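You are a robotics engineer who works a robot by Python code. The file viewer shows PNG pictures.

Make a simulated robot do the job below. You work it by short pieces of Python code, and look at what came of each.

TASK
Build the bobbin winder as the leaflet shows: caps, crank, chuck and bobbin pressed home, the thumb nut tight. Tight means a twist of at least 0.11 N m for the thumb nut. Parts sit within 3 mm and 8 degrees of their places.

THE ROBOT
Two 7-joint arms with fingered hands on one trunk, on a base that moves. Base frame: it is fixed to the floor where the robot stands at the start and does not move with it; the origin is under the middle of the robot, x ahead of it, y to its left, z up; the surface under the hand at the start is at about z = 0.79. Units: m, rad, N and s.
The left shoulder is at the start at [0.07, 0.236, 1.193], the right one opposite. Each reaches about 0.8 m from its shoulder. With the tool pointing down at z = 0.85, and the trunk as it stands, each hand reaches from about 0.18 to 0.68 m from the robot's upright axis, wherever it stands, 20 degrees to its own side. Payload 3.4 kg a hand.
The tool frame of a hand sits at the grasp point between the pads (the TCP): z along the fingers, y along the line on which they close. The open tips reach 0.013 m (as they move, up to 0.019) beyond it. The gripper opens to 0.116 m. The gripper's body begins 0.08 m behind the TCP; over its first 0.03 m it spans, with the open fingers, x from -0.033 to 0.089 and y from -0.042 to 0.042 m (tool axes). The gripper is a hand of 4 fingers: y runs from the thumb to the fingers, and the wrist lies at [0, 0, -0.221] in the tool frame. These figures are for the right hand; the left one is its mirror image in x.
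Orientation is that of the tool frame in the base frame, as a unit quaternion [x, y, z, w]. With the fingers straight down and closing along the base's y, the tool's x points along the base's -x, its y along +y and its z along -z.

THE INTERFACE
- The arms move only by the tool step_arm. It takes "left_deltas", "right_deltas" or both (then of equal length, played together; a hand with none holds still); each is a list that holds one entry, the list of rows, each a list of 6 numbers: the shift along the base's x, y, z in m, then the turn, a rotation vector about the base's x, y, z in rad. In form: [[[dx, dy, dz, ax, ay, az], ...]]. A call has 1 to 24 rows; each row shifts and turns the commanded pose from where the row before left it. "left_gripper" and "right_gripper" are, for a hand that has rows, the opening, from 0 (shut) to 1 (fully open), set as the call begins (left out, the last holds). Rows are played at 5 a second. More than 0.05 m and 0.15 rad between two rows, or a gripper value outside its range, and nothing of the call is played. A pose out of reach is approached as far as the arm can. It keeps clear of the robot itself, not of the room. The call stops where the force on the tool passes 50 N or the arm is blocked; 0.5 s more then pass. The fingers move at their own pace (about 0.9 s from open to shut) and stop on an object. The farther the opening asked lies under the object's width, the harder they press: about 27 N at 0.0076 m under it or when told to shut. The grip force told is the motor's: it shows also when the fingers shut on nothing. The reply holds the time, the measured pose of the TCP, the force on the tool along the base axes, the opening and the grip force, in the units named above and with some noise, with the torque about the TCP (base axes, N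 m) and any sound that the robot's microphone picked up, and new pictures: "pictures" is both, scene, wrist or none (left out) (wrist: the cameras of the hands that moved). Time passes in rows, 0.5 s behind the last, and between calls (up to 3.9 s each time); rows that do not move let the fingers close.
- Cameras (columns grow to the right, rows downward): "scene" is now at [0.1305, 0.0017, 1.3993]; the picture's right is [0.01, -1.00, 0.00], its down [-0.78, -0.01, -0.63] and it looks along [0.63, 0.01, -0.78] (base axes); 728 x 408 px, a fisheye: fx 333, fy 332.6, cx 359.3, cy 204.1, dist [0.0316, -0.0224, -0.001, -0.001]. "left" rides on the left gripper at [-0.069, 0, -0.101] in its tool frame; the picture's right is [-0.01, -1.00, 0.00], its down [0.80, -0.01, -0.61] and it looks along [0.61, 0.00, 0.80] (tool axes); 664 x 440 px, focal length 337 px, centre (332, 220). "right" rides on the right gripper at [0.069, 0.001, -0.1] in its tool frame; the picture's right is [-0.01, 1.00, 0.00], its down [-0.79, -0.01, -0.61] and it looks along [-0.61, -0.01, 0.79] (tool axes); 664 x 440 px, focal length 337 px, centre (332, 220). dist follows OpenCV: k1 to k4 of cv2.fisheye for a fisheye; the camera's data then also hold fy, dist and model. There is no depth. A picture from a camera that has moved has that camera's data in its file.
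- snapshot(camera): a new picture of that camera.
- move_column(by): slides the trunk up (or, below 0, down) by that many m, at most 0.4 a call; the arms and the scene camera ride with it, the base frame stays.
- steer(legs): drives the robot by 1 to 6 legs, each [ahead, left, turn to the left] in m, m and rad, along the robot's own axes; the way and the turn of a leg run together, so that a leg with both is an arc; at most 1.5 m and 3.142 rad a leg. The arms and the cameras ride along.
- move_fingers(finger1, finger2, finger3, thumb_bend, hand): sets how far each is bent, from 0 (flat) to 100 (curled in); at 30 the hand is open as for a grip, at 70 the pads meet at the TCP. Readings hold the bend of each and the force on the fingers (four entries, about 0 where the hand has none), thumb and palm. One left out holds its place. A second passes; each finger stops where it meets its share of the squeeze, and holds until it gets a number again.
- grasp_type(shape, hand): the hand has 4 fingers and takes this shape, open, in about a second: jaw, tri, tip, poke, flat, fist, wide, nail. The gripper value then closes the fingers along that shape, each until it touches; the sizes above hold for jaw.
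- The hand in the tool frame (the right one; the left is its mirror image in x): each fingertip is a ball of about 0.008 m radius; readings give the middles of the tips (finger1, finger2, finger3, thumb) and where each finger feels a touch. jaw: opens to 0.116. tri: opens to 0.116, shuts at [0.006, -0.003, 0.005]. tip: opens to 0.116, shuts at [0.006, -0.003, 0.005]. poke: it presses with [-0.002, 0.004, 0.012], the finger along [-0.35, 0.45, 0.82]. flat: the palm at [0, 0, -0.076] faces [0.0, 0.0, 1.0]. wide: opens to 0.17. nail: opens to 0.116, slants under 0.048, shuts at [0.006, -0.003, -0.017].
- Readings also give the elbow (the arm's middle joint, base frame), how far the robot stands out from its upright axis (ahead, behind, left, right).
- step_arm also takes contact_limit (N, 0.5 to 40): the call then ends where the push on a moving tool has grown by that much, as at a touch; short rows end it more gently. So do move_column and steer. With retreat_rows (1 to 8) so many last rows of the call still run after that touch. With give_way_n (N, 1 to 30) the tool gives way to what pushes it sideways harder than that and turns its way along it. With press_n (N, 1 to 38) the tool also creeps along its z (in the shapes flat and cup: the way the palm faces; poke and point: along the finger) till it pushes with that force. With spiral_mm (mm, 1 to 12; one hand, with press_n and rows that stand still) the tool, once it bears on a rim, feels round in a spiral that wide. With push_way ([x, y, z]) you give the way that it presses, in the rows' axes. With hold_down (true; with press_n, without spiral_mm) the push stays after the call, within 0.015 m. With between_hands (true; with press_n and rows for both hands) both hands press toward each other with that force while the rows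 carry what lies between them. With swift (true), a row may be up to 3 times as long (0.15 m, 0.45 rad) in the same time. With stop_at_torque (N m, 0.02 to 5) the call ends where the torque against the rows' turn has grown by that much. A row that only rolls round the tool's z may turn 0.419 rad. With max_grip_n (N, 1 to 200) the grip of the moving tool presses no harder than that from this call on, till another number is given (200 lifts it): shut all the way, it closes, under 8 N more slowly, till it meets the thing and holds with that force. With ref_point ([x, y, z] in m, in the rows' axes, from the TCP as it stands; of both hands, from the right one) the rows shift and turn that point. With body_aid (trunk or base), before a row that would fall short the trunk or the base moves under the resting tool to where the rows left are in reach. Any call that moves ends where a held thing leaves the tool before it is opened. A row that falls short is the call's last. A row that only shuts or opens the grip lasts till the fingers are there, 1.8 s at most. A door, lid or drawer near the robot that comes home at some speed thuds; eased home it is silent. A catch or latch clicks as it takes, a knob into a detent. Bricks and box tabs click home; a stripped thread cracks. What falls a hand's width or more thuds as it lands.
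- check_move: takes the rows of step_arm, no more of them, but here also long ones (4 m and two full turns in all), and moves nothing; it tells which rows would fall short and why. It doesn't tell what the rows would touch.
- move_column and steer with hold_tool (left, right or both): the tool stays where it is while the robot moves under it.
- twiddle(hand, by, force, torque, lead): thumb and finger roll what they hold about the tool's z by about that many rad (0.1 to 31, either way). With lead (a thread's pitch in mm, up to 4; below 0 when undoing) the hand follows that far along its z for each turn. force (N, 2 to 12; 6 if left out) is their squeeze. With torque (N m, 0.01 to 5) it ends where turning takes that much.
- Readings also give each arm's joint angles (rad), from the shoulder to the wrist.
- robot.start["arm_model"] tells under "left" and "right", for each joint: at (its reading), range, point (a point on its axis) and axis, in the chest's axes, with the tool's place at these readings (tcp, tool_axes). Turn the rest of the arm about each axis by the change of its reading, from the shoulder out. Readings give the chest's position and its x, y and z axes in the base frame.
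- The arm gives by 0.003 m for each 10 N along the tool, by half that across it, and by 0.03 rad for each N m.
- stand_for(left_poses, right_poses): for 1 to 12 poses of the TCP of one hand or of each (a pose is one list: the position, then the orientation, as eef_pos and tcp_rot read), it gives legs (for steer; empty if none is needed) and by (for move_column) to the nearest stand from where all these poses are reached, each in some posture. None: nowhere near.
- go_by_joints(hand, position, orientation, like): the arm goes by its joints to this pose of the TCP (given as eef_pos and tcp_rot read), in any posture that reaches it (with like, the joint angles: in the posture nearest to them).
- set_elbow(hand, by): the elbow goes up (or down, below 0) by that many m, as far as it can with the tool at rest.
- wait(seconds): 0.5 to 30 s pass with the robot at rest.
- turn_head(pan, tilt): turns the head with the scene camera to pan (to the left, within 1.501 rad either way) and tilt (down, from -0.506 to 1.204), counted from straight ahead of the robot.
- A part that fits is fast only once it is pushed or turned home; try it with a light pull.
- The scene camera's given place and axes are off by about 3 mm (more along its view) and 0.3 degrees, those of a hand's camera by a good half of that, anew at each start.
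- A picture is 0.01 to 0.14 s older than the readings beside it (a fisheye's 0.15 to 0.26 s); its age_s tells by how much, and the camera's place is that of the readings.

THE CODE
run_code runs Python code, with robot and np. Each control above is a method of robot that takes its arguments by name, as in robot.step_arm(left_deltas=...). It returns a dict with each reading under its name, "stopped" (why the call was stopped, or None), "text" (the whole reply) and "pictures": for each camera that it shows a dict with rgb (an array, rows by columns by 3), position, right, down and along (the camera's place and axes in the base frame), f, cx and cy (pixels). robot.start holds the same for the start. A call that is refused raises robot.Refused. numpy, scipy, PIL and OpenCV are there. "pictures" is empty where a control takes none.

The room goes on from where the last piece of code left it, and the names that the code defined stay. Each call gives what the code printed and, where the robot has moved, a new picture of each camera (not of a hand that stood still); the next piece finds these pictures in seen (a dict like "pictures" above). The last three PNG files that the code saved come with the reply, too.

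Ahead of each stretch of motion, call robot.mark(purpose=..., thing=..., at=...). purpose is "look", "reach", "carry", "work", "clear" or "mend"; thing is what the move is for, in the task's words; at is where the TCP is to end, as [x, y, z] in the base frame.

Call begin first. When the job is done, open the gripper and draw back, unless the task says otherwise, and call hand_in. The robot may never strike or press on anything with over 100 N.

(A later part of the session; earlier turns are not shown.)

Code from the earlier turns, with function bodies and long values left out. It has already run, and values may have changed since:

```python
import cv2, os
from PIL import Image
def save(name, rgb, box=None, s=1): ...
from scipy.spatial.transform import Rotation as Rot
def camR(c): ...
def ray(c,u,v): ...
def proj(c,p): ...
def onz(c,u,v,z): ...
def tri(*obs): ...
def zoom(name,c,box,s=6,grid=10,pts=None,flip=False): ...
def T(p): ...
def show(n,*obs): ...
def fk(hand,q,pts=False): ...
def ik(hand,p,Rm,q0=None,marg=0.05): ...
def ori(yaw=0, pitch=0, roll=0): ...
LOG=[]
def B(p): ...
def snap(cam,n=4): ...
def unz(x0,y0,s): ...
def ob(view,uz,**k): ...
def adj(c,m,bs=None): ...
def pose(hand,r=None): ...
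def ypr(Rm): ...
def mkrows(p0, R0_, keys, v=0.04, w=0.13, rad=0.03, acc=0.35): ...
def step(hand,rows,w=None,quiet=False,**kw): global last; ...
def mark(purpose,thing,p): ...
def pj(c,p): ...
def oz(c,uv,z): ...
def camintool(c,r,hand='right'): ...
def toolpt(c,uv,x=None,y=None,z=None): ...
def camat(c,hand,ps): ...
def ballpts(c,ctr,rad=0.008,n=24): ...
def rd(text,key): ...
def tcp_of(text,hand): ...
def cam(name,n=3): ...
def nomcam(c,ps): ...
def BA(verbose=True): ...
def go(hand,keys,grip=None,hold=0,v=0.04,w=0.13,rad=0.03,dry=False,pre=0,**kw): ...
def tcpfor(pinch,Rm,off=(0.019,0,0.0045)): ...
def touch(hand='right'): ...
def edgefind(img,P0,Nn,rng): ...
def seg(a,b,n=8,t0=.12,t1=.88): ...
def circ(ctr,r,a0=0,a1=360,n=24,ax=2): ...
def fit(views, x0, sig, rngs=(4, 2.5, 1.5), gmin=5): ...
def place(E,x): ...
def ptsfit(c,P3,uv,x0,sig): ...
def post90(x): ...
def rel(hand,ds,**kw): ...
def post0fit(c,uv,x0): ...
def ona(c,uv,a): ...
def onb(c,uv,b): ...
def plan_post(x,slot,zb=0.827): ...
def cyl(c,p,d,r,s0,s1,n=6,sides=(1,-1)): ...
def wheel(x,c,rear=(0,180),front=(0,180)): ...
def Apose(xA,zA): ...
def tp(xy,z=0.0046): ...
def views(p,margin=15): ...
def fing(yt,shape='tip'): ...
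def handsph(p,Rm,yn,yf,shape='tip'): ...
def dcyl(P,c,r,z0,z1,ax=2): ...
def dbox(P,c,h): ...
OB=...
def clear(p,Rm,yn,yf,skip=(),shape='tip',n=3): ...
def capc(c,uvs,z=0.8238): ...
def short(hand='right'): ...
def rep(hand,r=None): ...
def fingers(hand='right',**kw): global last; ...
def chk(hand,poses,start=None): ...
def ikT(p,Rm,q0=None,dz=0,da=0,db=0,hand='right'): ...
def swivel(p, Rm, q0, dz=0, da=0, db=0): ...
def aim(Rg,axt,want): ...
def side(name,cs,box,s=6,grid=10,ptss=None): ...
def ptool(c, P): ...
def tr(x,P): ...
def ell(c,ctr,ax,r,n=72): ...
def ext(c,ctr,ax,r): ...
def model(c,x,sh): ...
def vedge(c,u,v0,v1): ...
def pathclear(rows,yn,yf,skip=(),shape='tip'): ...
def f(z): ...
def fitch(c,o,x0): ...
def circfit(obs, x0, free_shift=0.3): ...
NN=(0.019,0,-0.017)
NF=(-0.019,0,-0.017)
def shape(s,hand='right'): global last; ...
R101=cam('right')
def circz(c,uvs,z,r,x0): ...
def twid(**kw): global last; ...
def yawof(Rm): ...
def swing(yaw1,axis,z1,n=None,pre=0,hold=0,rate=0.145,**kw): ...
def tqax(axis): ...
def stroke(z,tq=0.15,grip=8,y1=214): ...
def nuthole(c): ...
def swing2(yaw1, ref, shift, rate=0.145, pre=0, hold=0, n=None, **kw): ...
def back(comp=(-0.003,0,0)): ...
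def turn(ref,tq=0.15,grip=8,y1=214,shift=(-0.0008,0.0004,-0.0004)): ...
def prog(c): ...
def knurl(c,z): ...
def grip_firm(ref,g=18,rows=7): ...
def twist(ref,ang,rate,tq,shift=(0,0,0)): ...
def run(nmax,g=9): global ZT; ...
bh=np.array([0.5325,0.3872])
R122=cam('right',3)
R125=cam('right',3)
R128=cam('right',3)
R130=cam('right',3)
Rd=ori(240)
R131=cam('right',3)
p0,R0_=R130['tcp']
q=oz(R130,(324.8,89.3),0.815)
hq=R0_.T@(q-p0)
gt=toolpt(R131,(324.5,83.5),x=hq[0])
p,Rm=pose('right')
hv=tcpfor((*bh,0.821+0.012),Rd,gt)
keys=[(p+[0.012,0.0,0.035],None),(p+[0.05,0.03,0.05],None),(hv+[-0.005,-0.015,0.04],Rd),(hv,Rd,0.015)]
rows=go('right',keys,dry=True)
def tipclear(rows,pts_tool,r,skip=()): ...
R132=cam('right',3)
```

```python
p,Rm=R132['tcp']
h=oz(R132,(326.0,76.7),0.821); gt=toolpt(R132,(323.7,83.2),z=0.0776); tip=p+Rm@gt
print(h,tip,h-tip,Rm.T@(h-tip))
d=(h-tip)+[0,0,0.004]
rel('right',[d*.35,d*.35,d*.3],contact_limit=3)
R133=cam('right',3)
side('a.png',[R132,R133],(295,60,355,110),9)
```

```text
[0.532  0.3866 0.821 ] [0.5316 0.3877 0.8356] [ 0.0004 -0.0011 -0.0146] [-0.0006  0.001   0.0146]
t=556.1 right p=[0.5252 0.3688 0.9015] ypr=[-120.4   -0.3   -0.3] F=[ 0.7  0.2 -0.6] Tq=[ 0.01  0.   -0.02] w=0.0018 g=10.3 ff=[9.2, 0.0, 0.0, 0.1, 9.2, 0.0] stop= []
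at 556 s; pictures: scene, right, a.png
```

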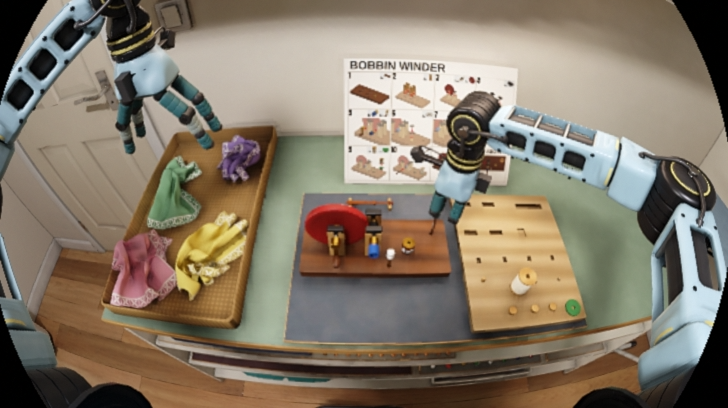

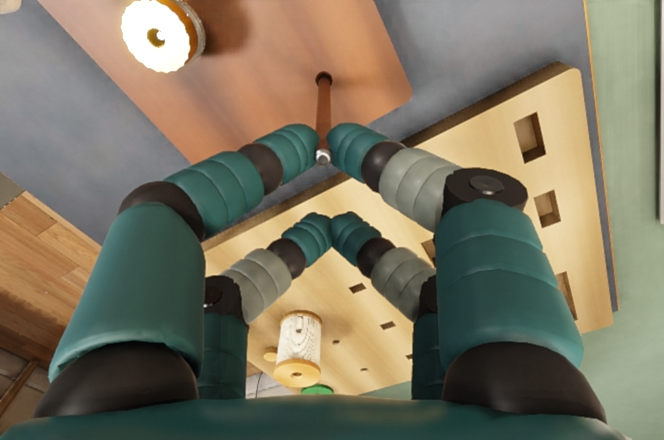

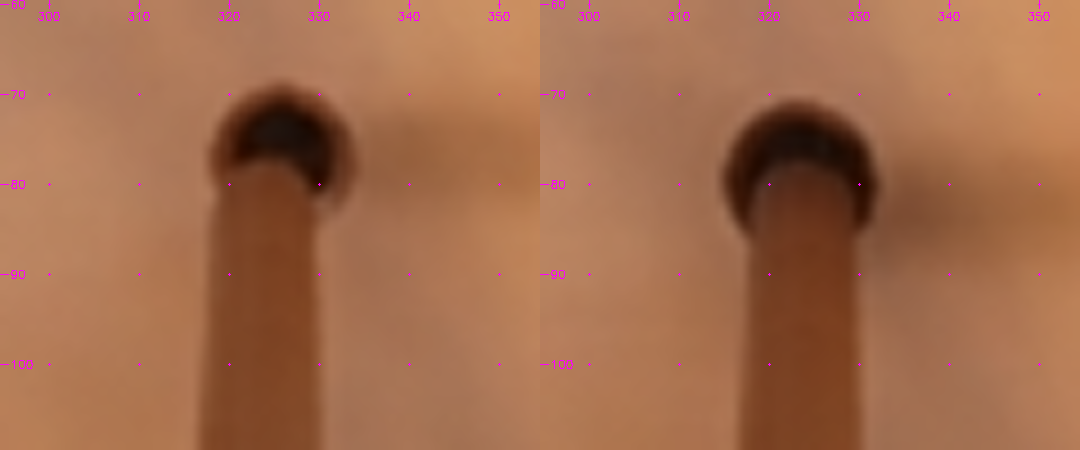

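```python
p,Rm=R133['tcp']
h=oz(R133,(323.5,79.4),0.821); gt=toolpt(R133,(323.9,83.2),z=0.0776); tip=p+Rm@gt
d=h-tip; print(h,d,Rm.T@d)
rel('right',[[d[0]*.8,d[1]*.8,-0.001]]+[[0,0,-0.002]]*11,contact_limit=2.5)
R134=cam('right',3)
side('a.png',[R133,R134],(280,60,380,180),6)
```

```text
[0.5328 0.3867 0.821 ] [ 0.0004  0.0011 -0.0028] [ 0.0011 -0.0002  0.0028]
t=558.6 right p=[0.5271 0.3715 0.8868] ypr=[-120.4   -0.2   -0.1] F=[ 0.5 -1.   0.5] Tq=[ 0.05 -0.04 -0.01] w=0.0018 g=10.3 ff=[9.7, 0.0, 0.1, 0.1, 9.9, 0.1] stop=stopped in row 10 (right hand): the force on the tool changed by as much as was asked; the []
at 559 s; pictures: scene, right, a.png
```

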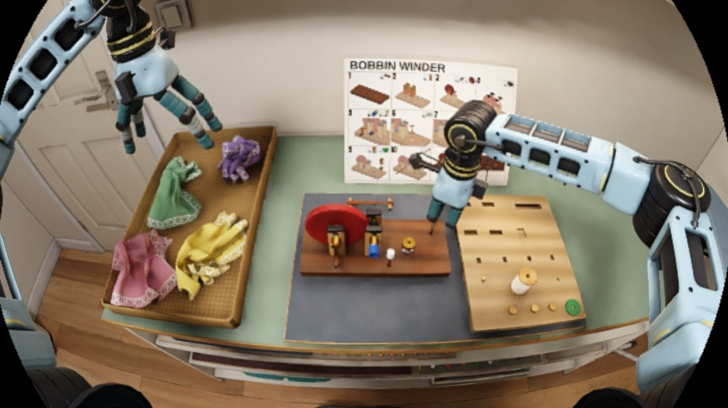

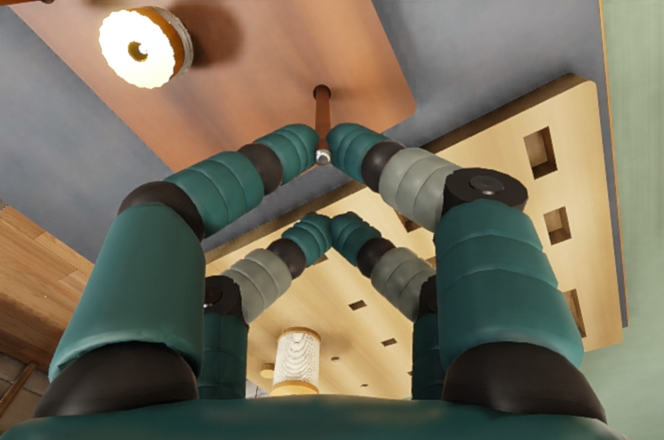

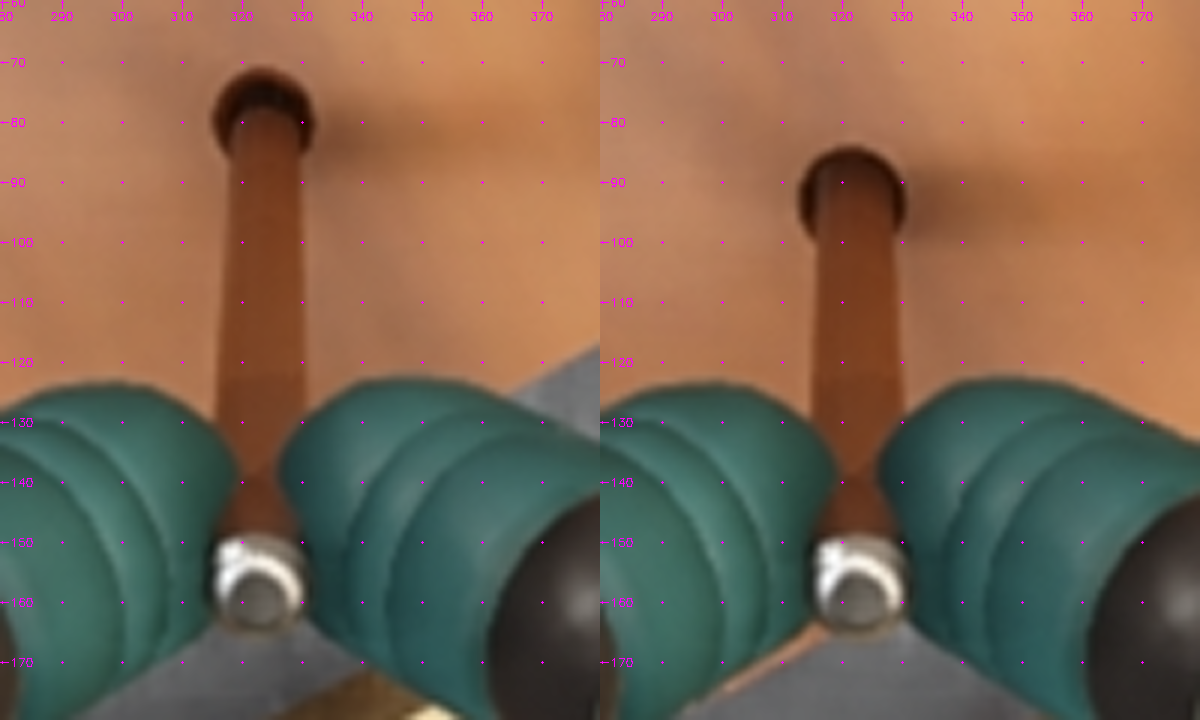

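```python
import re
def field(t,k):
    m=re.search('^'+k+': (.*)$',t,re.M); return m.group(1) if m else None
for i,t in enumerate(LOG):
    if field(t,'right_shape')=='nail':
        print(i,field(t,'clock'),'z',eval(field(t,'right_eef_pos'))[2],'w',field(t,'right_gripper_width'),'g',field(t,'right_gripper_force'),'F',field(t,'right_ft_force'),field(t,'right_fingertips'),field(t,'right_touch'))
print(NN,NF)
zoom('a.png',R131,(260,180,340,250),10,10); zoom('b.png',R128,(265,190,345,260),10,10); zoom('c.png',R132,(270,290,350,400),8,10)
```

```text
35 94.8 z 0.8699 w 0.0279 g 0.1 F [0.0, -0.1, -0.1] [[0.019, 0.0218, -0.0176], [-0.0189, 0.0218, -0.0169], [-0.0181, -0.0218, -0.0167], [0.0195, -0.0219, -0.0173]] None
131 307.3 z 0.9411 w 0.1155 g 0.0 F [-0.1, -0.1, -0.3] [[0.0188, 0.0654, 0.0055], [-0.0191, 0.0654, 0.0054], [-0.0191, -0.0642, 0.0052], [0.0185, -0.0646, 0.0047]] None
132 311.2 z 0.8376 w 0.0361 g 0.0 F [-0.3, 0.0, -0.7] [[0.019, 0.0256, -0.0168], [-0.0191, 0.0244, -0.0161], [-0.0194, -0.0248, -0.0166], [0.0188, -0.0253, -0.0175]] None
133 313.6 z 0.8076 w 0.0372 g 0.2 F [-0.1, -0.5, 2.1] [[0.019, 0.0256, -0.0168], [-0.0195, 0.0261, -0.0156], [-0.019, -0.0261, -0.0164], [0.0193, -0.0259, -0.0162]] [-, -, -, [0.0221, -0.0257, -0.0069]]
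134 316.0 z 0.8052 w 0.0037 g 4.8 F [-0.2, -0.9, 3.7] [[0.0193, 0.0051, -0.0184], [-0.0184, 0.0146, -0.0178], [-0.0195, -0.0153, -0.018], [0.0192, -0.0066, -0.0179]] [-, [-0.0184, 0.012, -0.0117], [-0.0196, -0.0111, -0.0111], -]
135 317.4 z 0.8257 w 0.0034 g 4.9 F [0.0, 0.5, -0.6] [[0.0193, 0.0051, -0.0184], [-0.0184, 0.0146, -0.0178], [-0.0195, -0.0153, -0.018], [0.0192, -0.0066, -0.0179]] [-, [-0.0164, 0.0117, -0.0097], [-0.0213, -0.0114, -0.0114], -]
136 321.9 z 0.8532 w 0.0034 g 5.0 F [0.8, -0.5, 0.2] [[0.0193, 0.0051, -0.0184], [-0.0184, 0.0146, -0.0178], [-0.0195, -0.0153, -0.018], [0.0192, -0.0066, -0.0179]] [-, [-0.0164, 0.0115, -0.0099], [-0.0212, -0.0114, -0.0095], -]
137 323.6 z 0.8404 w 0.0034 g 5.2 F [-0.3, 0.8, 0.4] [[0.0193, 0.0051, -0.0184], [-0.0184, 0.0146, -0.0178], [-0.0192, -0.0143, -0.0184], [0.0192, -0.0066, -0.0179]] [-, [-0.0173, 0.0117, -0.0111], [-0.0216, -0.0114, -0.01], -]
138 324.4 z 0.8422 w 0.0034 g 5.1 F [-0.2, -0.4, 0.2] [[0.0193, 0.0051, -0.0184], [-0.0184, 0.0146, -0.0178], [-0.019, -0.0147, -0.0176], [0.0192, -0.0066, -0.0179]] [-, [-0.0164, 0.0124, -0.0099], [-0.0213, -0.0115, -0.0096], -]
139 326.6 z 0.8263 w 0.0034 g 5.4 F [0.0, 0.3, 0.1] [[0.0193, 0.0051, -0.0184], [-0.0184, 0.0146, -0.0178], [-0.0188, -0.0143, -0.018], [0.0192, -0.0066, -0.0179]] [-, [-0.0172, 0.0118, -0.0114], [-0.021, -0.0112, -0.011], -]
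140 327.7 z 0.8258 w 0.0362 g 0.0 F [0.4, -0.1, 0.1] [[0.0192, 0.0246, -0.0175], [-0.019, 0.027, -0.0161], [-0.0192, -0.025, -0.0171], [0.0192, -0.0251, -0.017]] None
141 331.7 z 0.8339 w 0.0363 g 0.0 F [-0.6, 0.2, 0.8] [[0.0192, 0.0246, -0.0175], [-0.019, 0.027, -0.0161], [-0.0192, -0.025, -0.0171], [0.0192, -0.0251, -0.017]] None
142 334.1 z 0.8072 w 0.0359 g 0.1 F [-0.2, 0.5, -0.3] [[0.0192, 0.0246, -0.0175], [-0.0186, 0.0257, -0.0172], [-0.0192, -0.025, -0.0171], [0.0192, -0.0251, -0.017]] [-, [-0.0176, 0.025, -0.0069], -, -]
143 337.2 z 0.8074 w 0.0033 g 5.1 F [0.1, -0.5, 2.1] [[0.019, 0.0072, -0.0181], [-0.0189, 0.0138, -0.019], [-0.019, -0.0145, -0.0183], [0.0191, -0.0066, -0.0186]] [-, [-0.0175, 0.0113, -0.011], [-0.0203, -0.0121, -0.0114], -]
144 338.6 z 0.8248 w 0.0033 g 4.9 F [0.6, 0.6, -0.6] [[0.019, 0.0072, -0.0181], [-0.0189, 0.0138, -0.019], [-0.0191, -0.0145, -0.0169], [0.0191, -0.0066, -0.0186]] [-, [-0.0171, 0.0109, -0.0102], [-0.0208, -0.0118, -0.0097], -]
145 342.7 z 0.844 w 0.0033 g 4.8 F [0.3, -0.1, -0.3] [[0.019, 0.0072, -0.0181], [-0.0189, 0.0138, -0.019], [-0.0191, -0.0145, -0.0169], [0.0191, -0.0066, -0.0186]] [-, [-0.0165, 0.0115, -0.0096], [-0.0213, -0.0118, -0.01], -]
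146 344.9 z 0.8304 w 0.0031 g 4.8 F [0.1, 0.4, 0.4] [[0.019, 0.0072, -0.0181], [-0.0189, 0.0138, -0.019], [-0.0179, -0.0149, -0.0177], [0.0191, -0.0066, -0.0186]] [-, [-0.0168, 0.0113, -0.011], [-0.0212, -0.0122, -0.0097], -]
147 346.1 z 0.8303 w 0.0365 g 0.0 F [0.7, 0.3, -0.3] [[0.0187, 0.0246, -0.0153], [-0.0193, 0.0247, -0.0173], [-0.0187, -0.0251, -0.017], [0.0193, -0.0266, -0.0158]] None
148 347.8 z 0.8944 w 0.0365 g 0.1 F [0.1, -0.4, 0.0] [[0.0187, 0.0246, -0.0153], [-0.0193, 0.0247, -0.0173], [-0.0187, -0.0251, -0.017], [0.0193, -0.0266, -0.0158]] None
(0.019, 0, -0.017) (-0.019, 0, -0.017)
at 559 s; pictures: a.png, b.png, c.png
```

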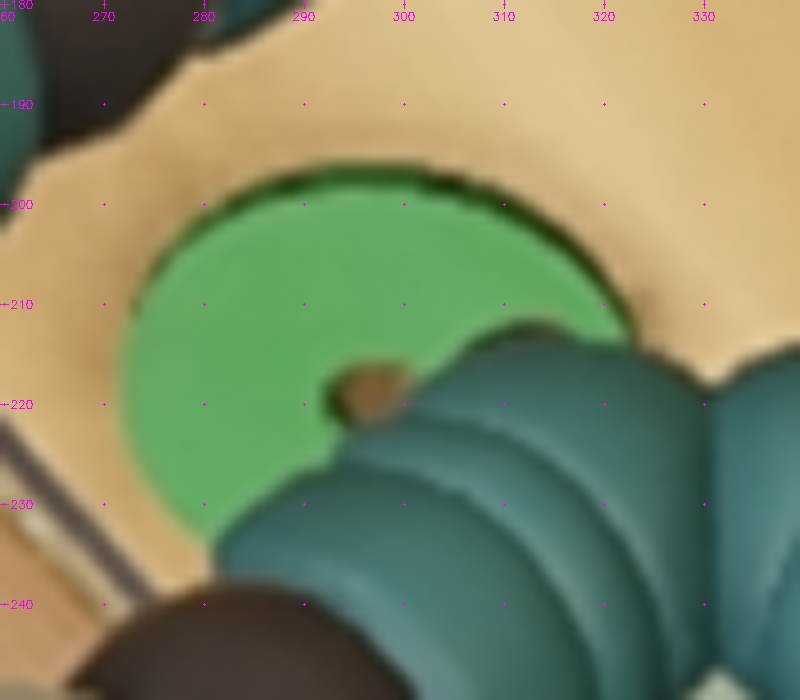

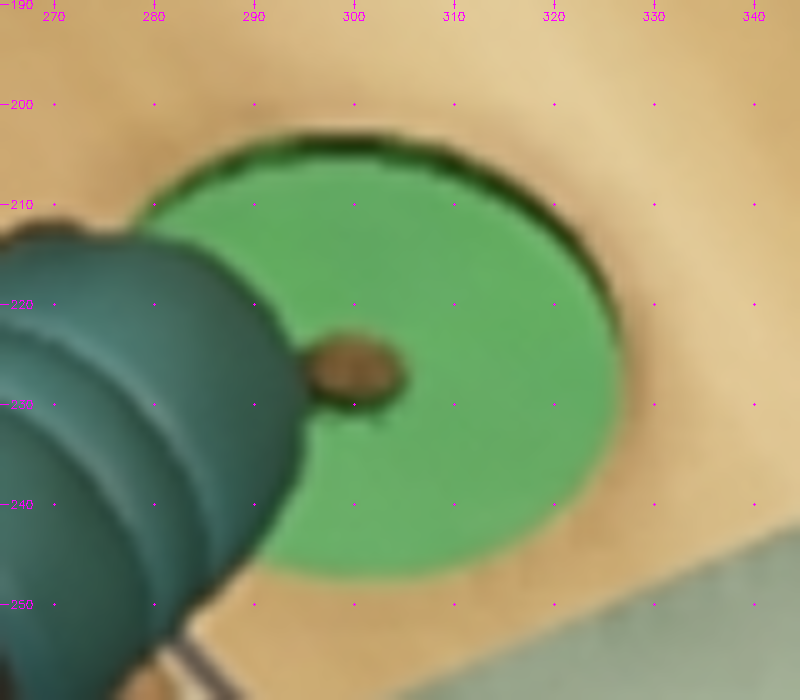

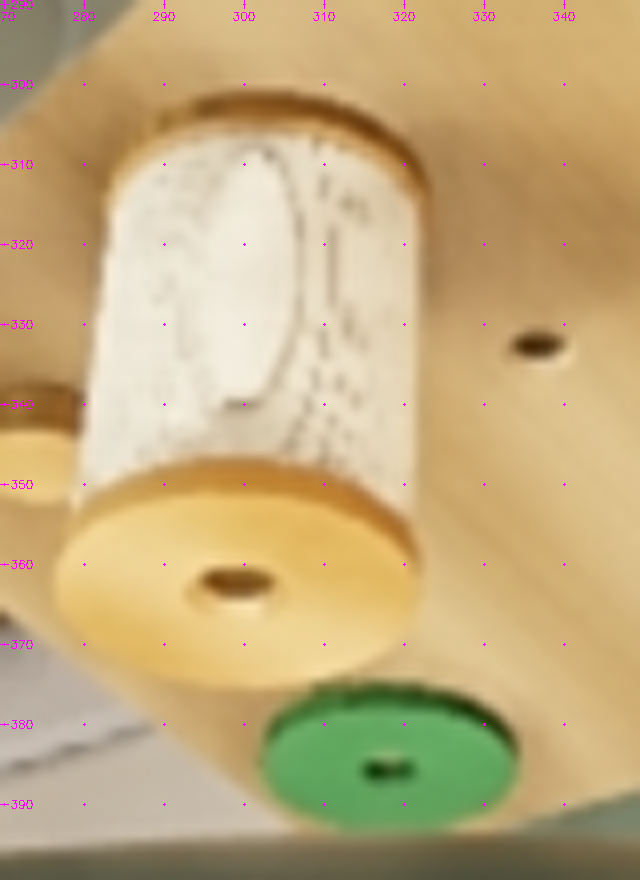

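```python
def ortho(c,a0,a1,b0,b1,z,res=0.0002):
    aa=np.arange(a1,a0,-res); bb=np.arange(b1,b0,-res)
    A,Bb=np.meshgrid(aa,bb,indexing='ij'); P=np.stack([A,Bb,np.full_like(A,z)],-1)
    d=P-T(c['position']); x=d@T(c['right']); y=d@T(c['down']); w=d@T(c['along'])
    u=(c['cx']+c['f']*x/w).astype(np.float32); v=(c['cy']+c['f']*y/w).astype(np.float32)
    im=cv2.remap(np.ascontiguousarray(c['rgb']),u,v,cv2.INTER_CUBIC)
    for a in np.arange(np.ceil(a0*100)/100,a1,0.01):
        r=int(round((a1-a)/res)); cv2.putText(im,f'{a:.2f}',(0,r+4),0,.35,(255,0,255),1)
        for b in np.arange(np.ceil(b0*100)/100,b1,0.01): cv2.circle(im,(int(round((b1-b)/res)),r),1,(255,0,255),-1)
    for b in np.arange(np.ceil(b0*100)/100,b1,0.01): cv2.putText(im,f'{b:.2f}',(int(round((b1-b)/res))-14,10),0,.35,(255,0,255),1)
    return im
print(pj(R128,(0.34,0.1,0.815)))
ims=[ortho(c,0.30,0.41,0.05,0.17,0.815) for c in (R122,R125,R128,R131)]
Image.fromarray(np.concatenate([np.concatenate(ims[:2],1),np.concatenate(ims[2:],1)],0)).save('a.png')
for c,uv in ((R131,(297.3,219.5)),(R128,(300,226.8)),(R132,(318,385.7))): print(oz(c,uv,0.818))
r_=tri((R131,297.3,219.5),(R128,300,226.8),(R132,318,385.7),(R101,436.5,341.5)); print(T(r_[0]),r_[1])
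```

```text
[294.964  224.9064]
[0.3432 0.0984 0.818 ]
[0.3436 0.0986 0.818 ]
[0.3418 0.0972 0.818 ]
[0.3435 0.0987 0.8188] [[-0.1, 0.2], [-0.3, 0.7], [0.5, -0.2], [-1.0, -0.3]]
at 559 s; pictures: a.png
```

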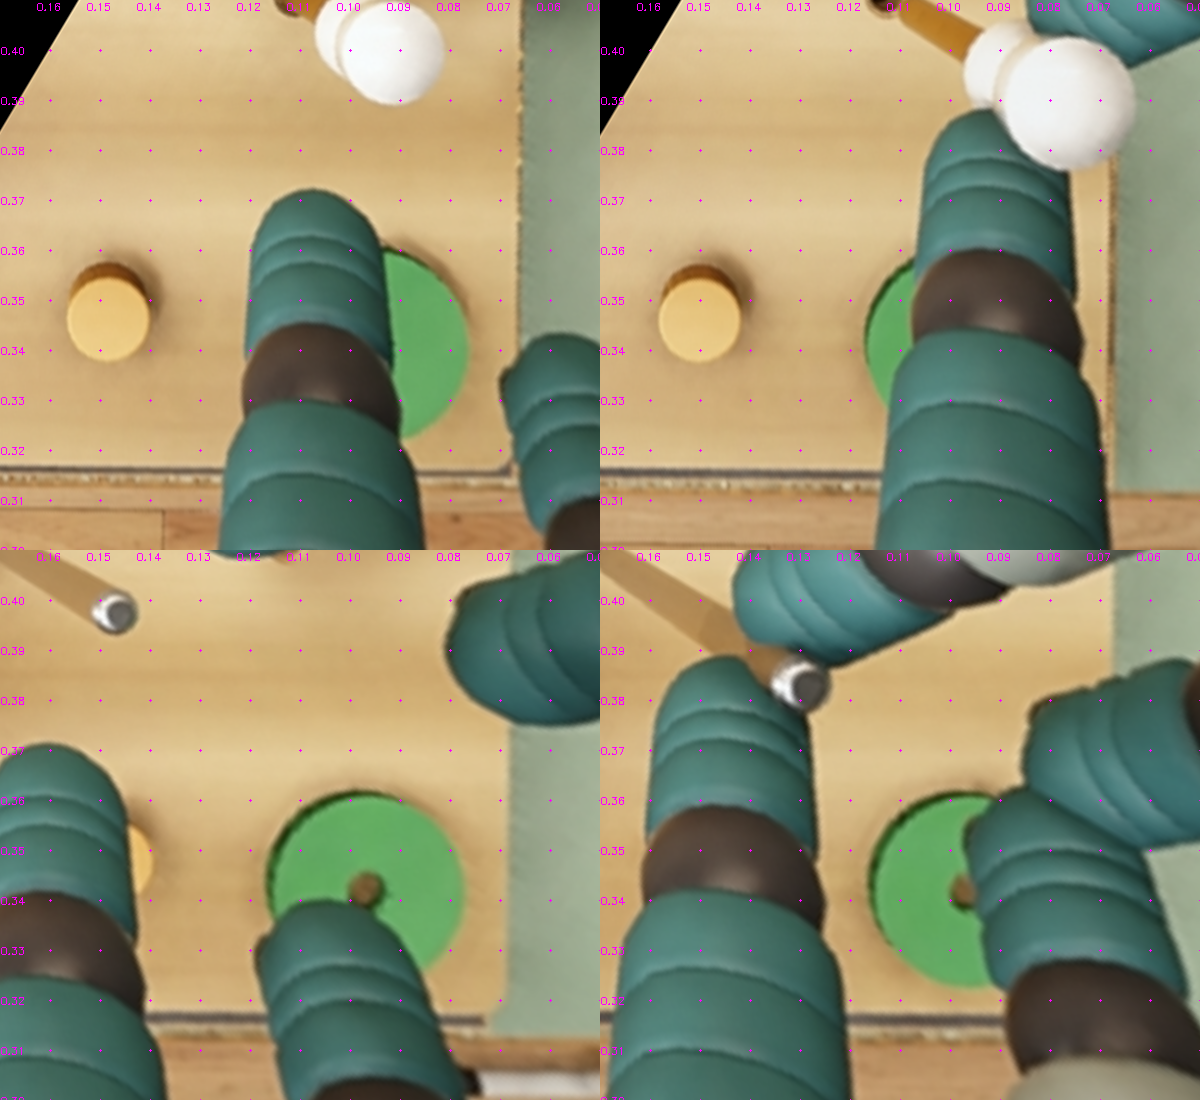

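```python
p,Rm=R134['tcp']
b0=oz(R134,(321.7,92.8),0.821); t0=p+Rm@toolpt(R134,(322.5,159.8),z=-0.0054); print(b0,t0,t0-b0)
OB['pin']=(dcyl,((0.5328,0.3872),0.003,0.82,0.8925))
OB['felt']=(dcyl,((0.3435,0.0985),0.019,0.81,0.8185))
OB['button']=(dcyl,((0.349,0.148),0.0085,0.81,0.824))
Rg=ori(195); fp=np.array([0.3435,0.0993,0.8175]); NFELT=(0.019,0,-0.0095)
print(clear(tcpfor(fp,Rg,NFELT),Rg,0.028,0.028,shape='nail',n=4))
chk('right',[(tcpfor(fp,Rg,NFELT),Rg)])
for yaw in range(130,291,10):
    Rd=ori(yaw); q=tcpfor((*bh,0.829),Rd,NFELT)
    print(yaw,clear(q,Rd,0.022,0.007,skip=('pin','board'),shape='nail',n=1),clear(q,Rd,0.028,0.028,skip=('pin','board'),shape='nail',n=1))
```

```text
[0.5331 0.388  0.821 ] [0.5356 0.3881 0.8921] [0.0025 0.0001 0.0711]
[(2.8, 'felt', 'near+'), (6.1, 'button', 'near-'), (59.5, 'spool', 'near-'), (144.6, 'peg1', 'near-')]
every row is in reach
130 [(9.8, 'nut', 'far-')] [(18.8, 'nut', 'far-')]
140 [(7.7, 'nut', 'far-')] [(11.1, 'nut', 'far-')]
150 [(3.3, 'nut', 'far-')] [(4.6, 'nut', 'far-')]
160 [(-3.0, 'nut', 'far-')] [(-1.2, 'nut', 'far-')]
170 [(-7.1, 'nut', 'far-')] [(-9.1, 'nut', 'far-')]
180 [(-6.7, 'nut', 'far-')] [(-11.4, 'nut', 'far-')]
190 [(-4.8, 'nut', 'far-')] [(-9.8, 'nut', 'far-')]
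200 [(-0.7, 'nut', 'near-')] [(-4.5, 'nut', 'far-')]
210 [(-5.8, 'nut', 'near-')] [(-7.4, 'nut', 'near-')]
220 [(-6.6, 'nut', 'near-')] [(-8.2, 'nut', 'near-')]
230 [(-4.4, 'nut', 'near-')] [(-5.8, 'nut', 'near-')]
240 [(2.9, 'nut', 'near-')] [(2.6, 'nut', 'near-')]
250 [(12.7, 'nut', 'near-')] [(12.9, 'nut', 'near-')]
260 [(22.4, 'nut', 'near-')] [(23.0, 'nut', 'near-')]
270 [(31.4, 'nut', 'near-')] [(32.2, 'nut', 'near-')]
280 [(35.6, 's3', 'cam')] [(35.6, 's3', 'cam')]
290 [(38.4, 's3', 'cam')] [(38.4, 's3', 'cam')]
at 559 s; pictures: scene
```

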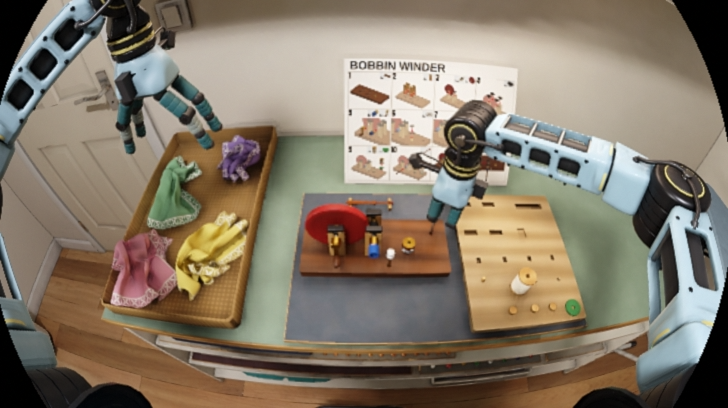

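```python
rel('right',[[-0.001,0,0],[-0.0008,0,0]])
R135=cam('right',2)
p,Rm=pose('right')
mark('clear','spool pin',p+[0,0,0.05])
go('right',[(p+[0,0,0.05],None)],grip=0.026,pre=3)
R136=cam('right',3)
side('a.png',[R135,R136],(280,50,380,180),6)
```

```text
t=559.4 right p=[0.524  0.37   0.8862] ypr=[-120.4   -0.2   -0.2] F=[0.4 0.6 0.5] Tq=[ 0.01 -0.02  0.04] w=0.0018 g=9.6 ff=[9.6, 0.1, 0.1, 0.0, 9.6, 0.1] stop= []
t=562.1 right p=[0.5241 0.3702 0.9368] ypr=[-120.4   -0.2   -0.2] F=[-0.2 -0.1  0. ] Tq=[-0.02  0.    0.  ] w=0.027 g=0.1 ff=[0.1, 0.0, 0.0, 0.0, 0.0, 0.0] stop= []
at 562 s; pictures: scene, right, a.png
```

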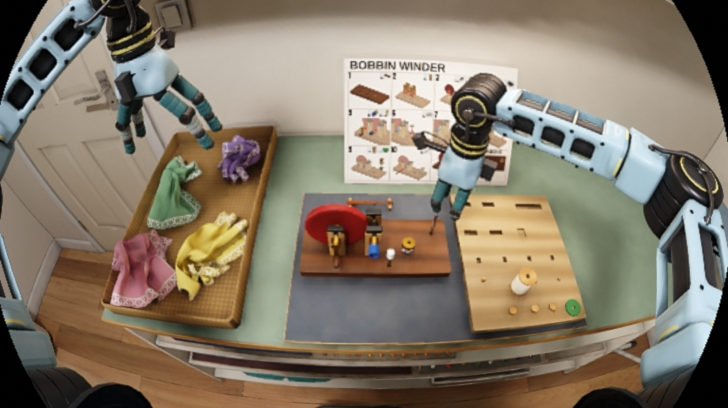

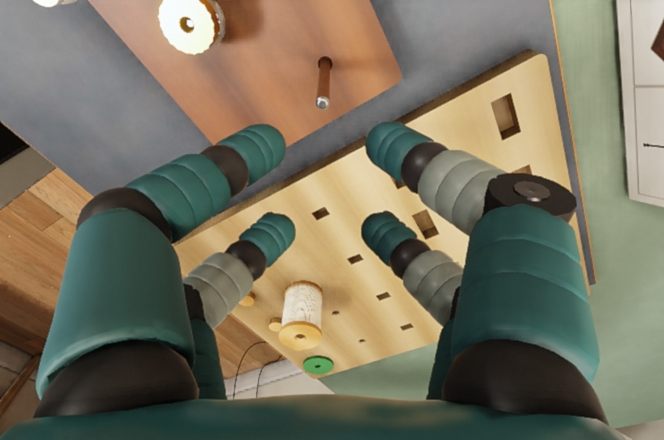

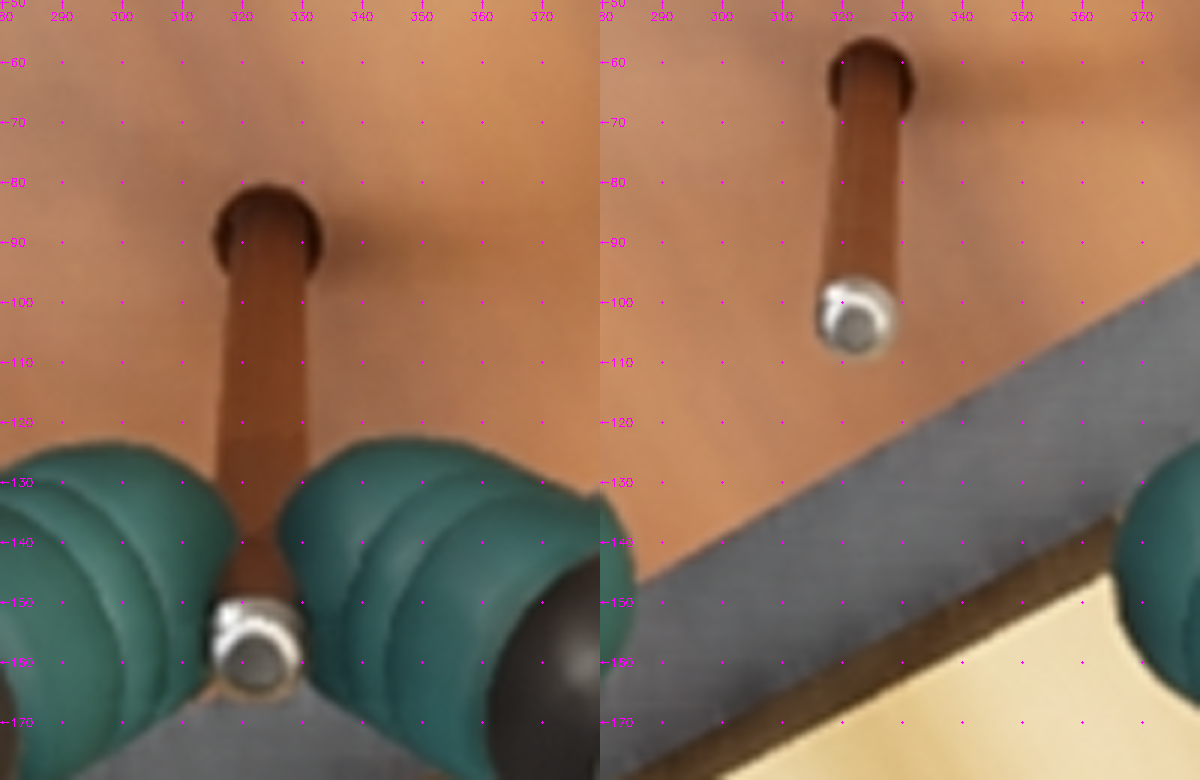

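```python
PB=oz(R136,(325,63.5),0.821); PT=oz(R136,(322.2,104),0.8922); print(PB,PT,PT-PB)
fg=tcpfor(fp,Rg,NFELT)
mark('reach','green felt',fg)
shape('nail')
p,Rm=pose('right')
hov=fg+[0,0,0.02]
keys=[(hov+[0.02,0.03,0.08],Rg),(hov,Rg,0.02)]
rows,_,_=mkrows(*pose('right'),keys); pathclear(rows,0.04,0.04,shape='nail')
```

```text
[0.5318 0.3878 0.821 ] [0.5318 0.3878 0.8922] [-0.      0.      0.0712]
t=563.0 right p=[0.5243 0.3704 0.9368] ypr=[-120.4   -0.2   -0.2] F=[-1.   0.1 -0.7] Tq=[ 0.03 -0.02  0.  ] w=0.1145 g=0.0 ff=[0.0, 0.1, 0.0, 0.0, 0.0, 0.0] stop= []
[(15.7, 'button', 'near-', 13), (56.7, 'spool', 'near-', 7), (63.1, 'pin', 'near-', 0)]
at 563 s; pictures: scene, right
```

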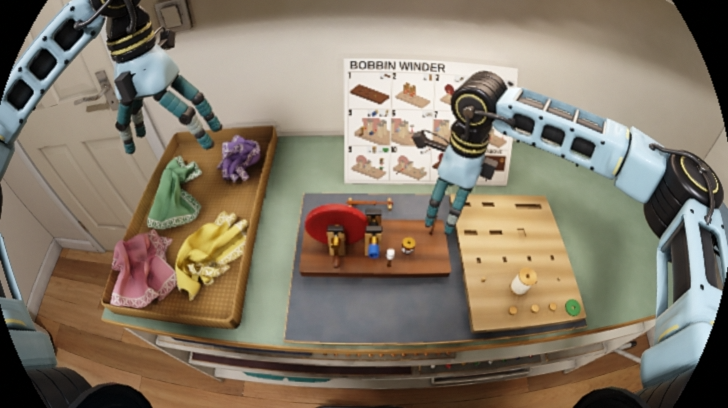

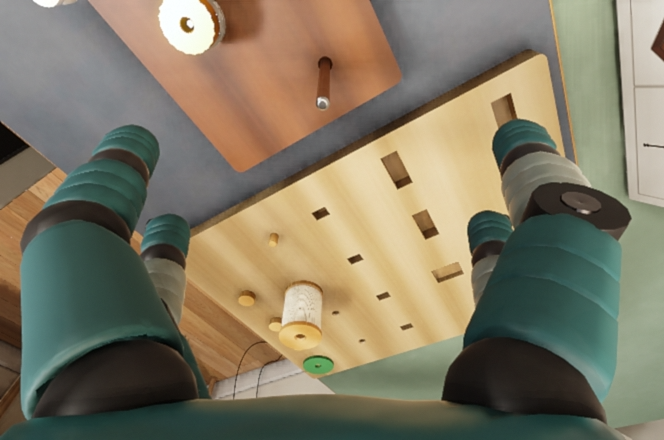

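```python
go('right',keys,grip=0.041)
R137=cam('right',3); touch()
zoom('a.png',R137,(230,70,430,230),5,10,pts=[pj(R137,(0.3435,0.0985,0.8185))])
```

```text
t=566.3 right p=[0.324  0.0939 0.8275] ypr=[-164.6   -0.2   -0.1] F=[ 0.5 -0.4  0.2] Tq=[ 0.01 -0.01  0.03] w=0.0405 g=0.1 ff=[0.0, 0.0, 0.0, 0.0, 0.0, 0.0] stop= []
[[0.0187, 0.0259, -0.0163], [-0.0191, 0.0264, -0.0157], [-0.0196, -0.0261, -0.0159], [0.0195, -0.0261, -0.0148]] []
at 566 s; pictures: scene, right, a.png
```

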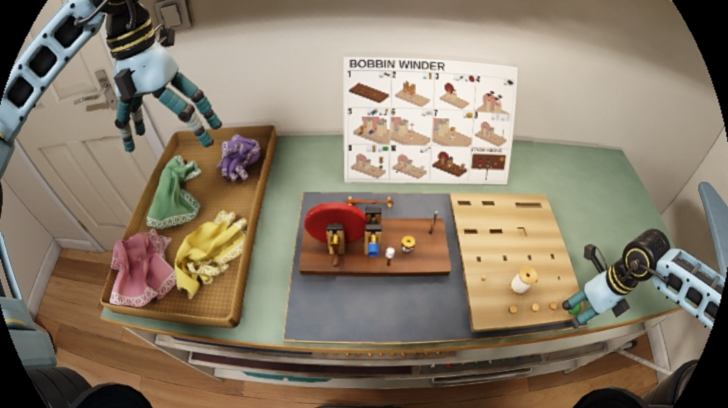

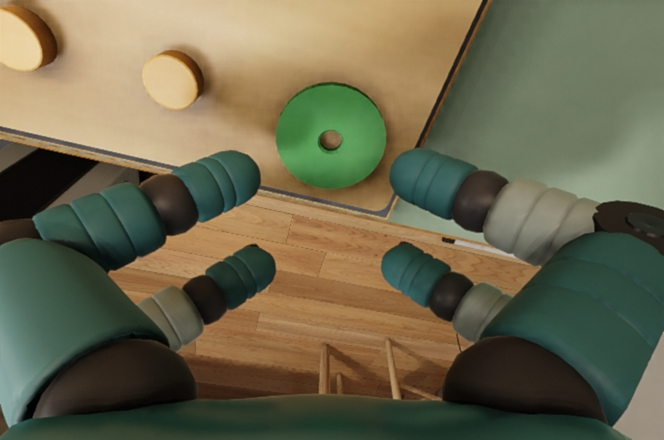

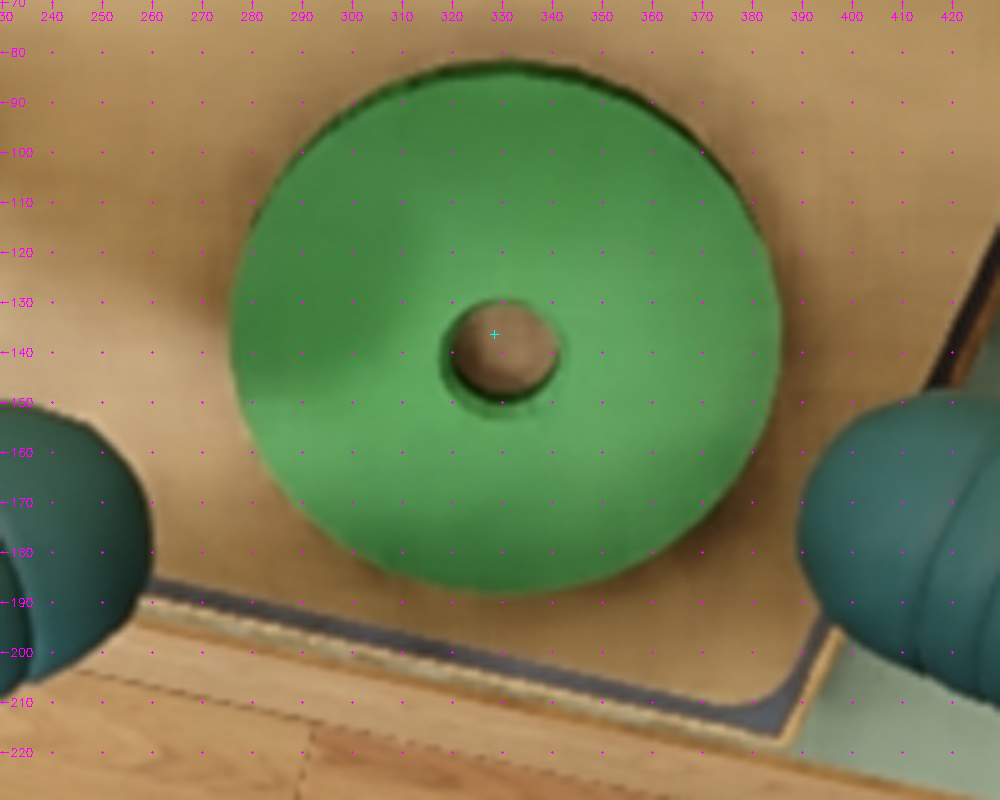

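```python
c=R137; p,Rm=c['tcp']; z=0.8182
E=[oz(c,uv,z) for uv in ((275.5,137),(386,137),(330.8,84.3),(330.8,188.5))]
Et=[Rm.T@(e-p) for e in E]; print(np.array(Et))
ct=np.array([(Et[2][0]+Et[3][0])/2,(Et[0][1]+Et[1][1])/2,Et[0][2]]); print(ct,Et[2][0]-Et[3][0],Et[1][1]-Et[0][1],Rm.T@(oz(c,(330.3,141),z)-p))
print('edge',oz(c,(414,147),0.815),oz(c,(393,192),0.815),oz(c,(300,195),0.815))
d=Rm@np.array([ct[0]-0.019,ct[1]-0.0003,0]); print(d)
rel('right',[[d[0]*.5,d[1]*.5,-0.004],[d[0]*.5,d[1]*.5,-0.004],[0,0,-0.004],[0,0,-0.003]]+[[0,0,-0.0015]]*7,contact_limit=2.5); touch()
R138=cam('right',3)
zoom('a.png',R138,(230,90,430,250),5,10)
```

```text
[[ 0.02   -0.0174  0.0092]
 [ 0.0195  0.0203  0.0092]
 [ 0.0371  0.0018  0.0092]
 [-0.001   0.0012  0.0093]]
[0.0181 0.0015 0.0092] 0.038018478990118565 0.037705727551957745 [0.0183 0.0013 0.0092]
edge [0.3459 0.0675 0.815 ] [0.326  0.0679 0.815 ] [0.3154 0.103  0.815 ]
[-0.0006 -0.0014  0.    ]
t=568.7 right p=[0.3249 0.0923 0.8085] ypr=[-165.    -0.3    0. ] F=[-0.5  0.3  0.5] Tq=[-0.01 -0.03  0.04] w=0.0404 g=0.0 ff=[0.5, 0.0, 0.0, 0.1, 0.0, 0.0] stop=stopped in row 10 (right hand): the force on the tool changed by as much as was asked; the []
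[[0.0194, 0.0274, -0.0161], [-0.0191, 0.0264, -0.0157], [-0.0196, -0.0261, -0.0159], [0.0192, -0.0276, -0.0164]] ['right_touch: [[0.0209, 0.0258, -0.0063], -, -, -]']
at 569 s; pictures: scene, right, a.png
```

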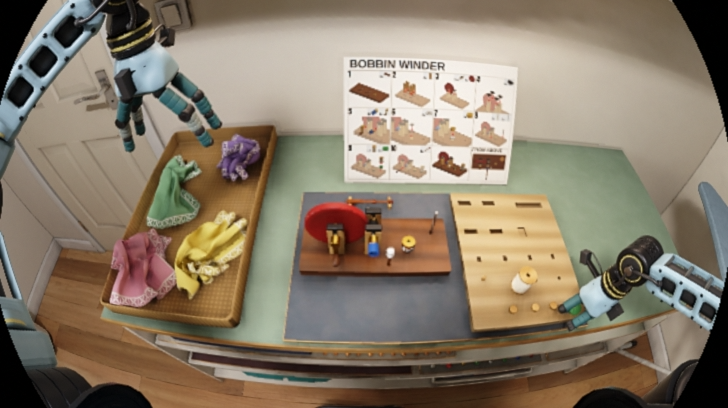

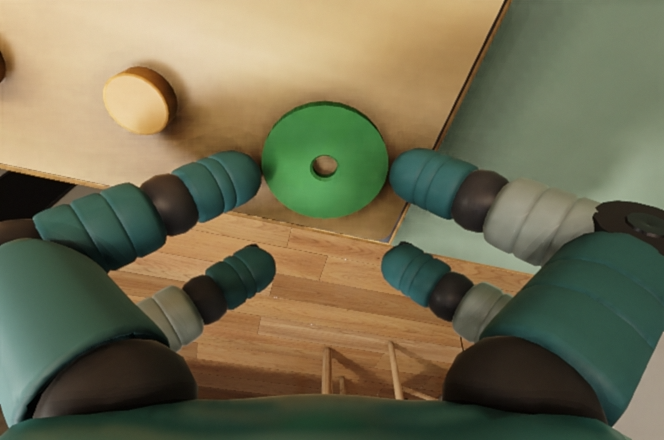

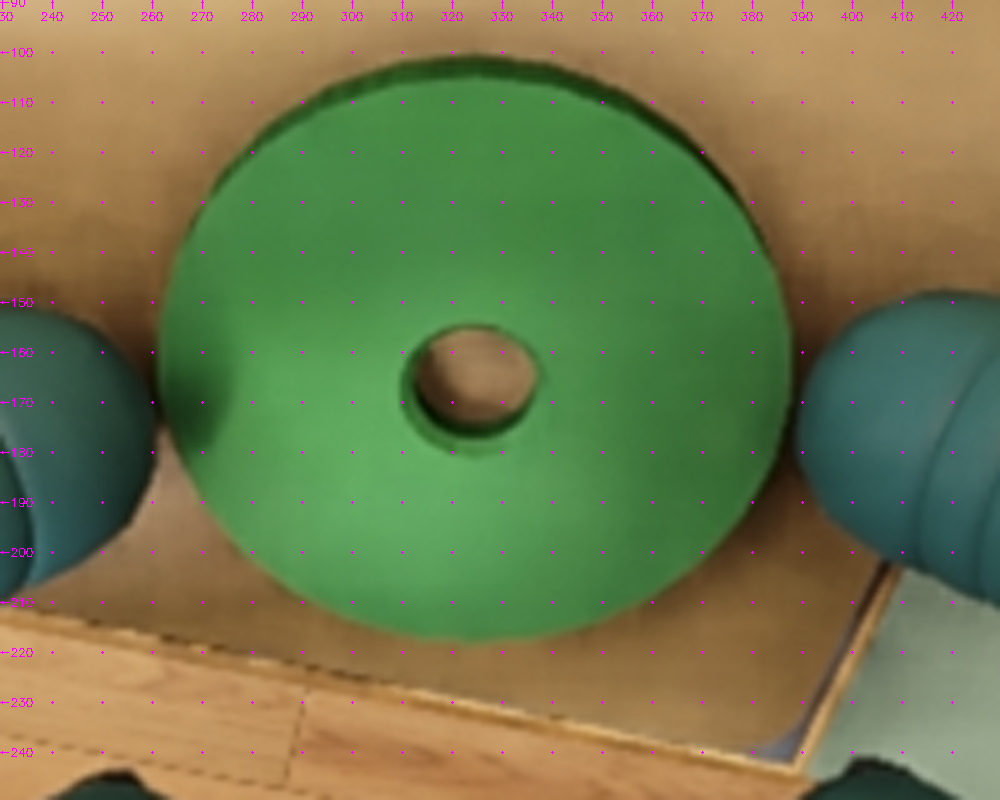

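```python
c=R138; p,Rm=c['tcp']
print(Rm.T@(oz(c,(324.3,167.3),0.8182)-p))
rel('right',[[0,0,0]]*7,w=0,max_grip_n=5,press_n=3); touch()
R139=cam('right',3)
side('a.png',[R138,R139],(240,90,410,240),4)
```

```text
[ 0.0184 -0.0004 -0.0098]
t=571.1 right p=[0.3245 0.0927 0.8092] ypr=[-165.    -0.1    0.1] F=[ 0.1 -0.1  4.8] Tq=[ 0.06 -0.04 -0.05] w=0.0155 g=5.3 ff=[6.1, 0.1, 0.0, 0.0, 6.6, 0.1] stop= []
[[0.0195, 0.0197, -0.0187], [-0.0185, 0.0066, -0.0183], [-0.0189, -0.0069, -0.0172], [0.0194, -0.0196, -0.0176]] ['right_touch: [[0.0221, 0.0179, -0.0092], -, -, [0.0159, -0.0173, -0.0092]]']
at 571 s; pictures: scene, right, a.png
```

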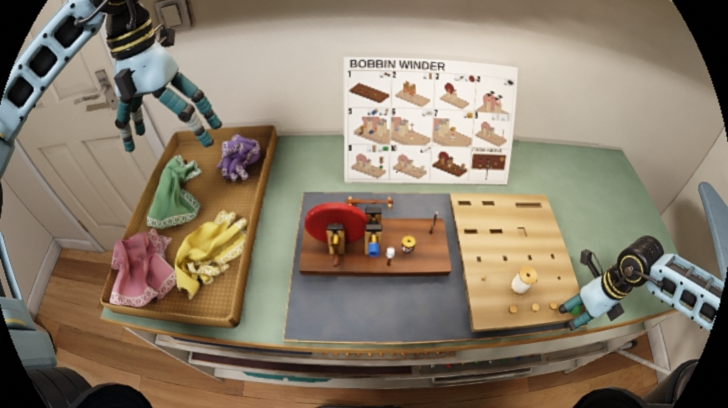

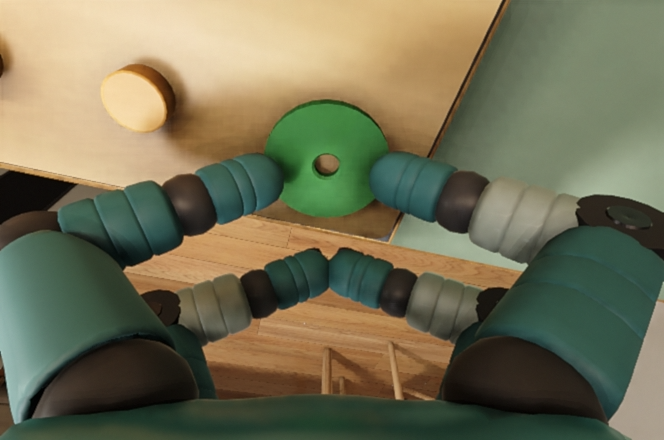

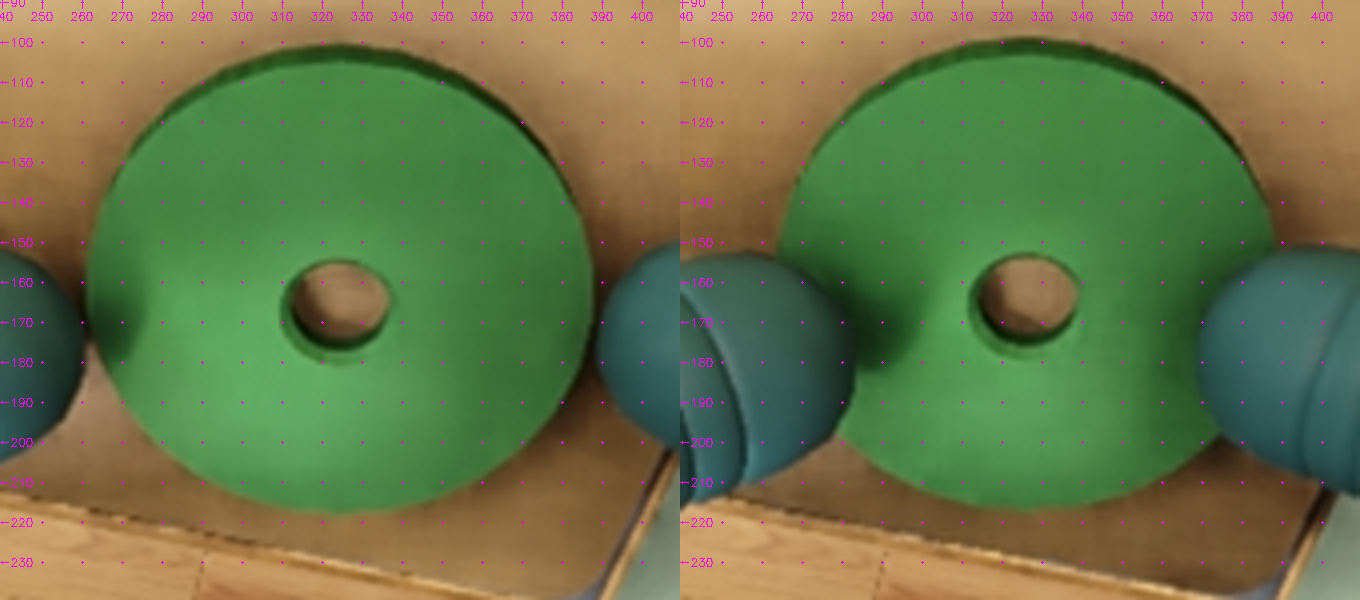

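```python
Rd=ori(262)
mark('carry','green felt',tcpfor((*PB[:2],0.830),Rd,NFELT))
rel('right',[[0,0,0.003],[0,0,0.006],[0,0,0.008],[0,0,0.006]]); touch()
R140=cam('right',3)
side('a.png',[R139,R140],(240,90,410,240),4)
```

```text
t=572.5 right p=[0.3238 0.0908 0.8297] ypr=[-165.    -0.3    0. ] F=[-0.8  0.3  0.1] Tq=[ 0.03  0.01 -0.01] w=0.0149 g=5.0 ff=[4.2, 0.1, 0.1, 0.0, 4.3, 0.1] stop= []
[[0.0195, 0.0197, -0.0187], [-0.0185, 0.0066, -0.0183], [-0.0189, -0.0069, -0.0172], [0.0198, -0.0188, -0.017]] ['right_touch: [[0.0231, 0.018, -0.0093], -, -, [0.0137, -0.0172, -0.0086]]']
at 572 s; pictures: scene, right, a.png
```

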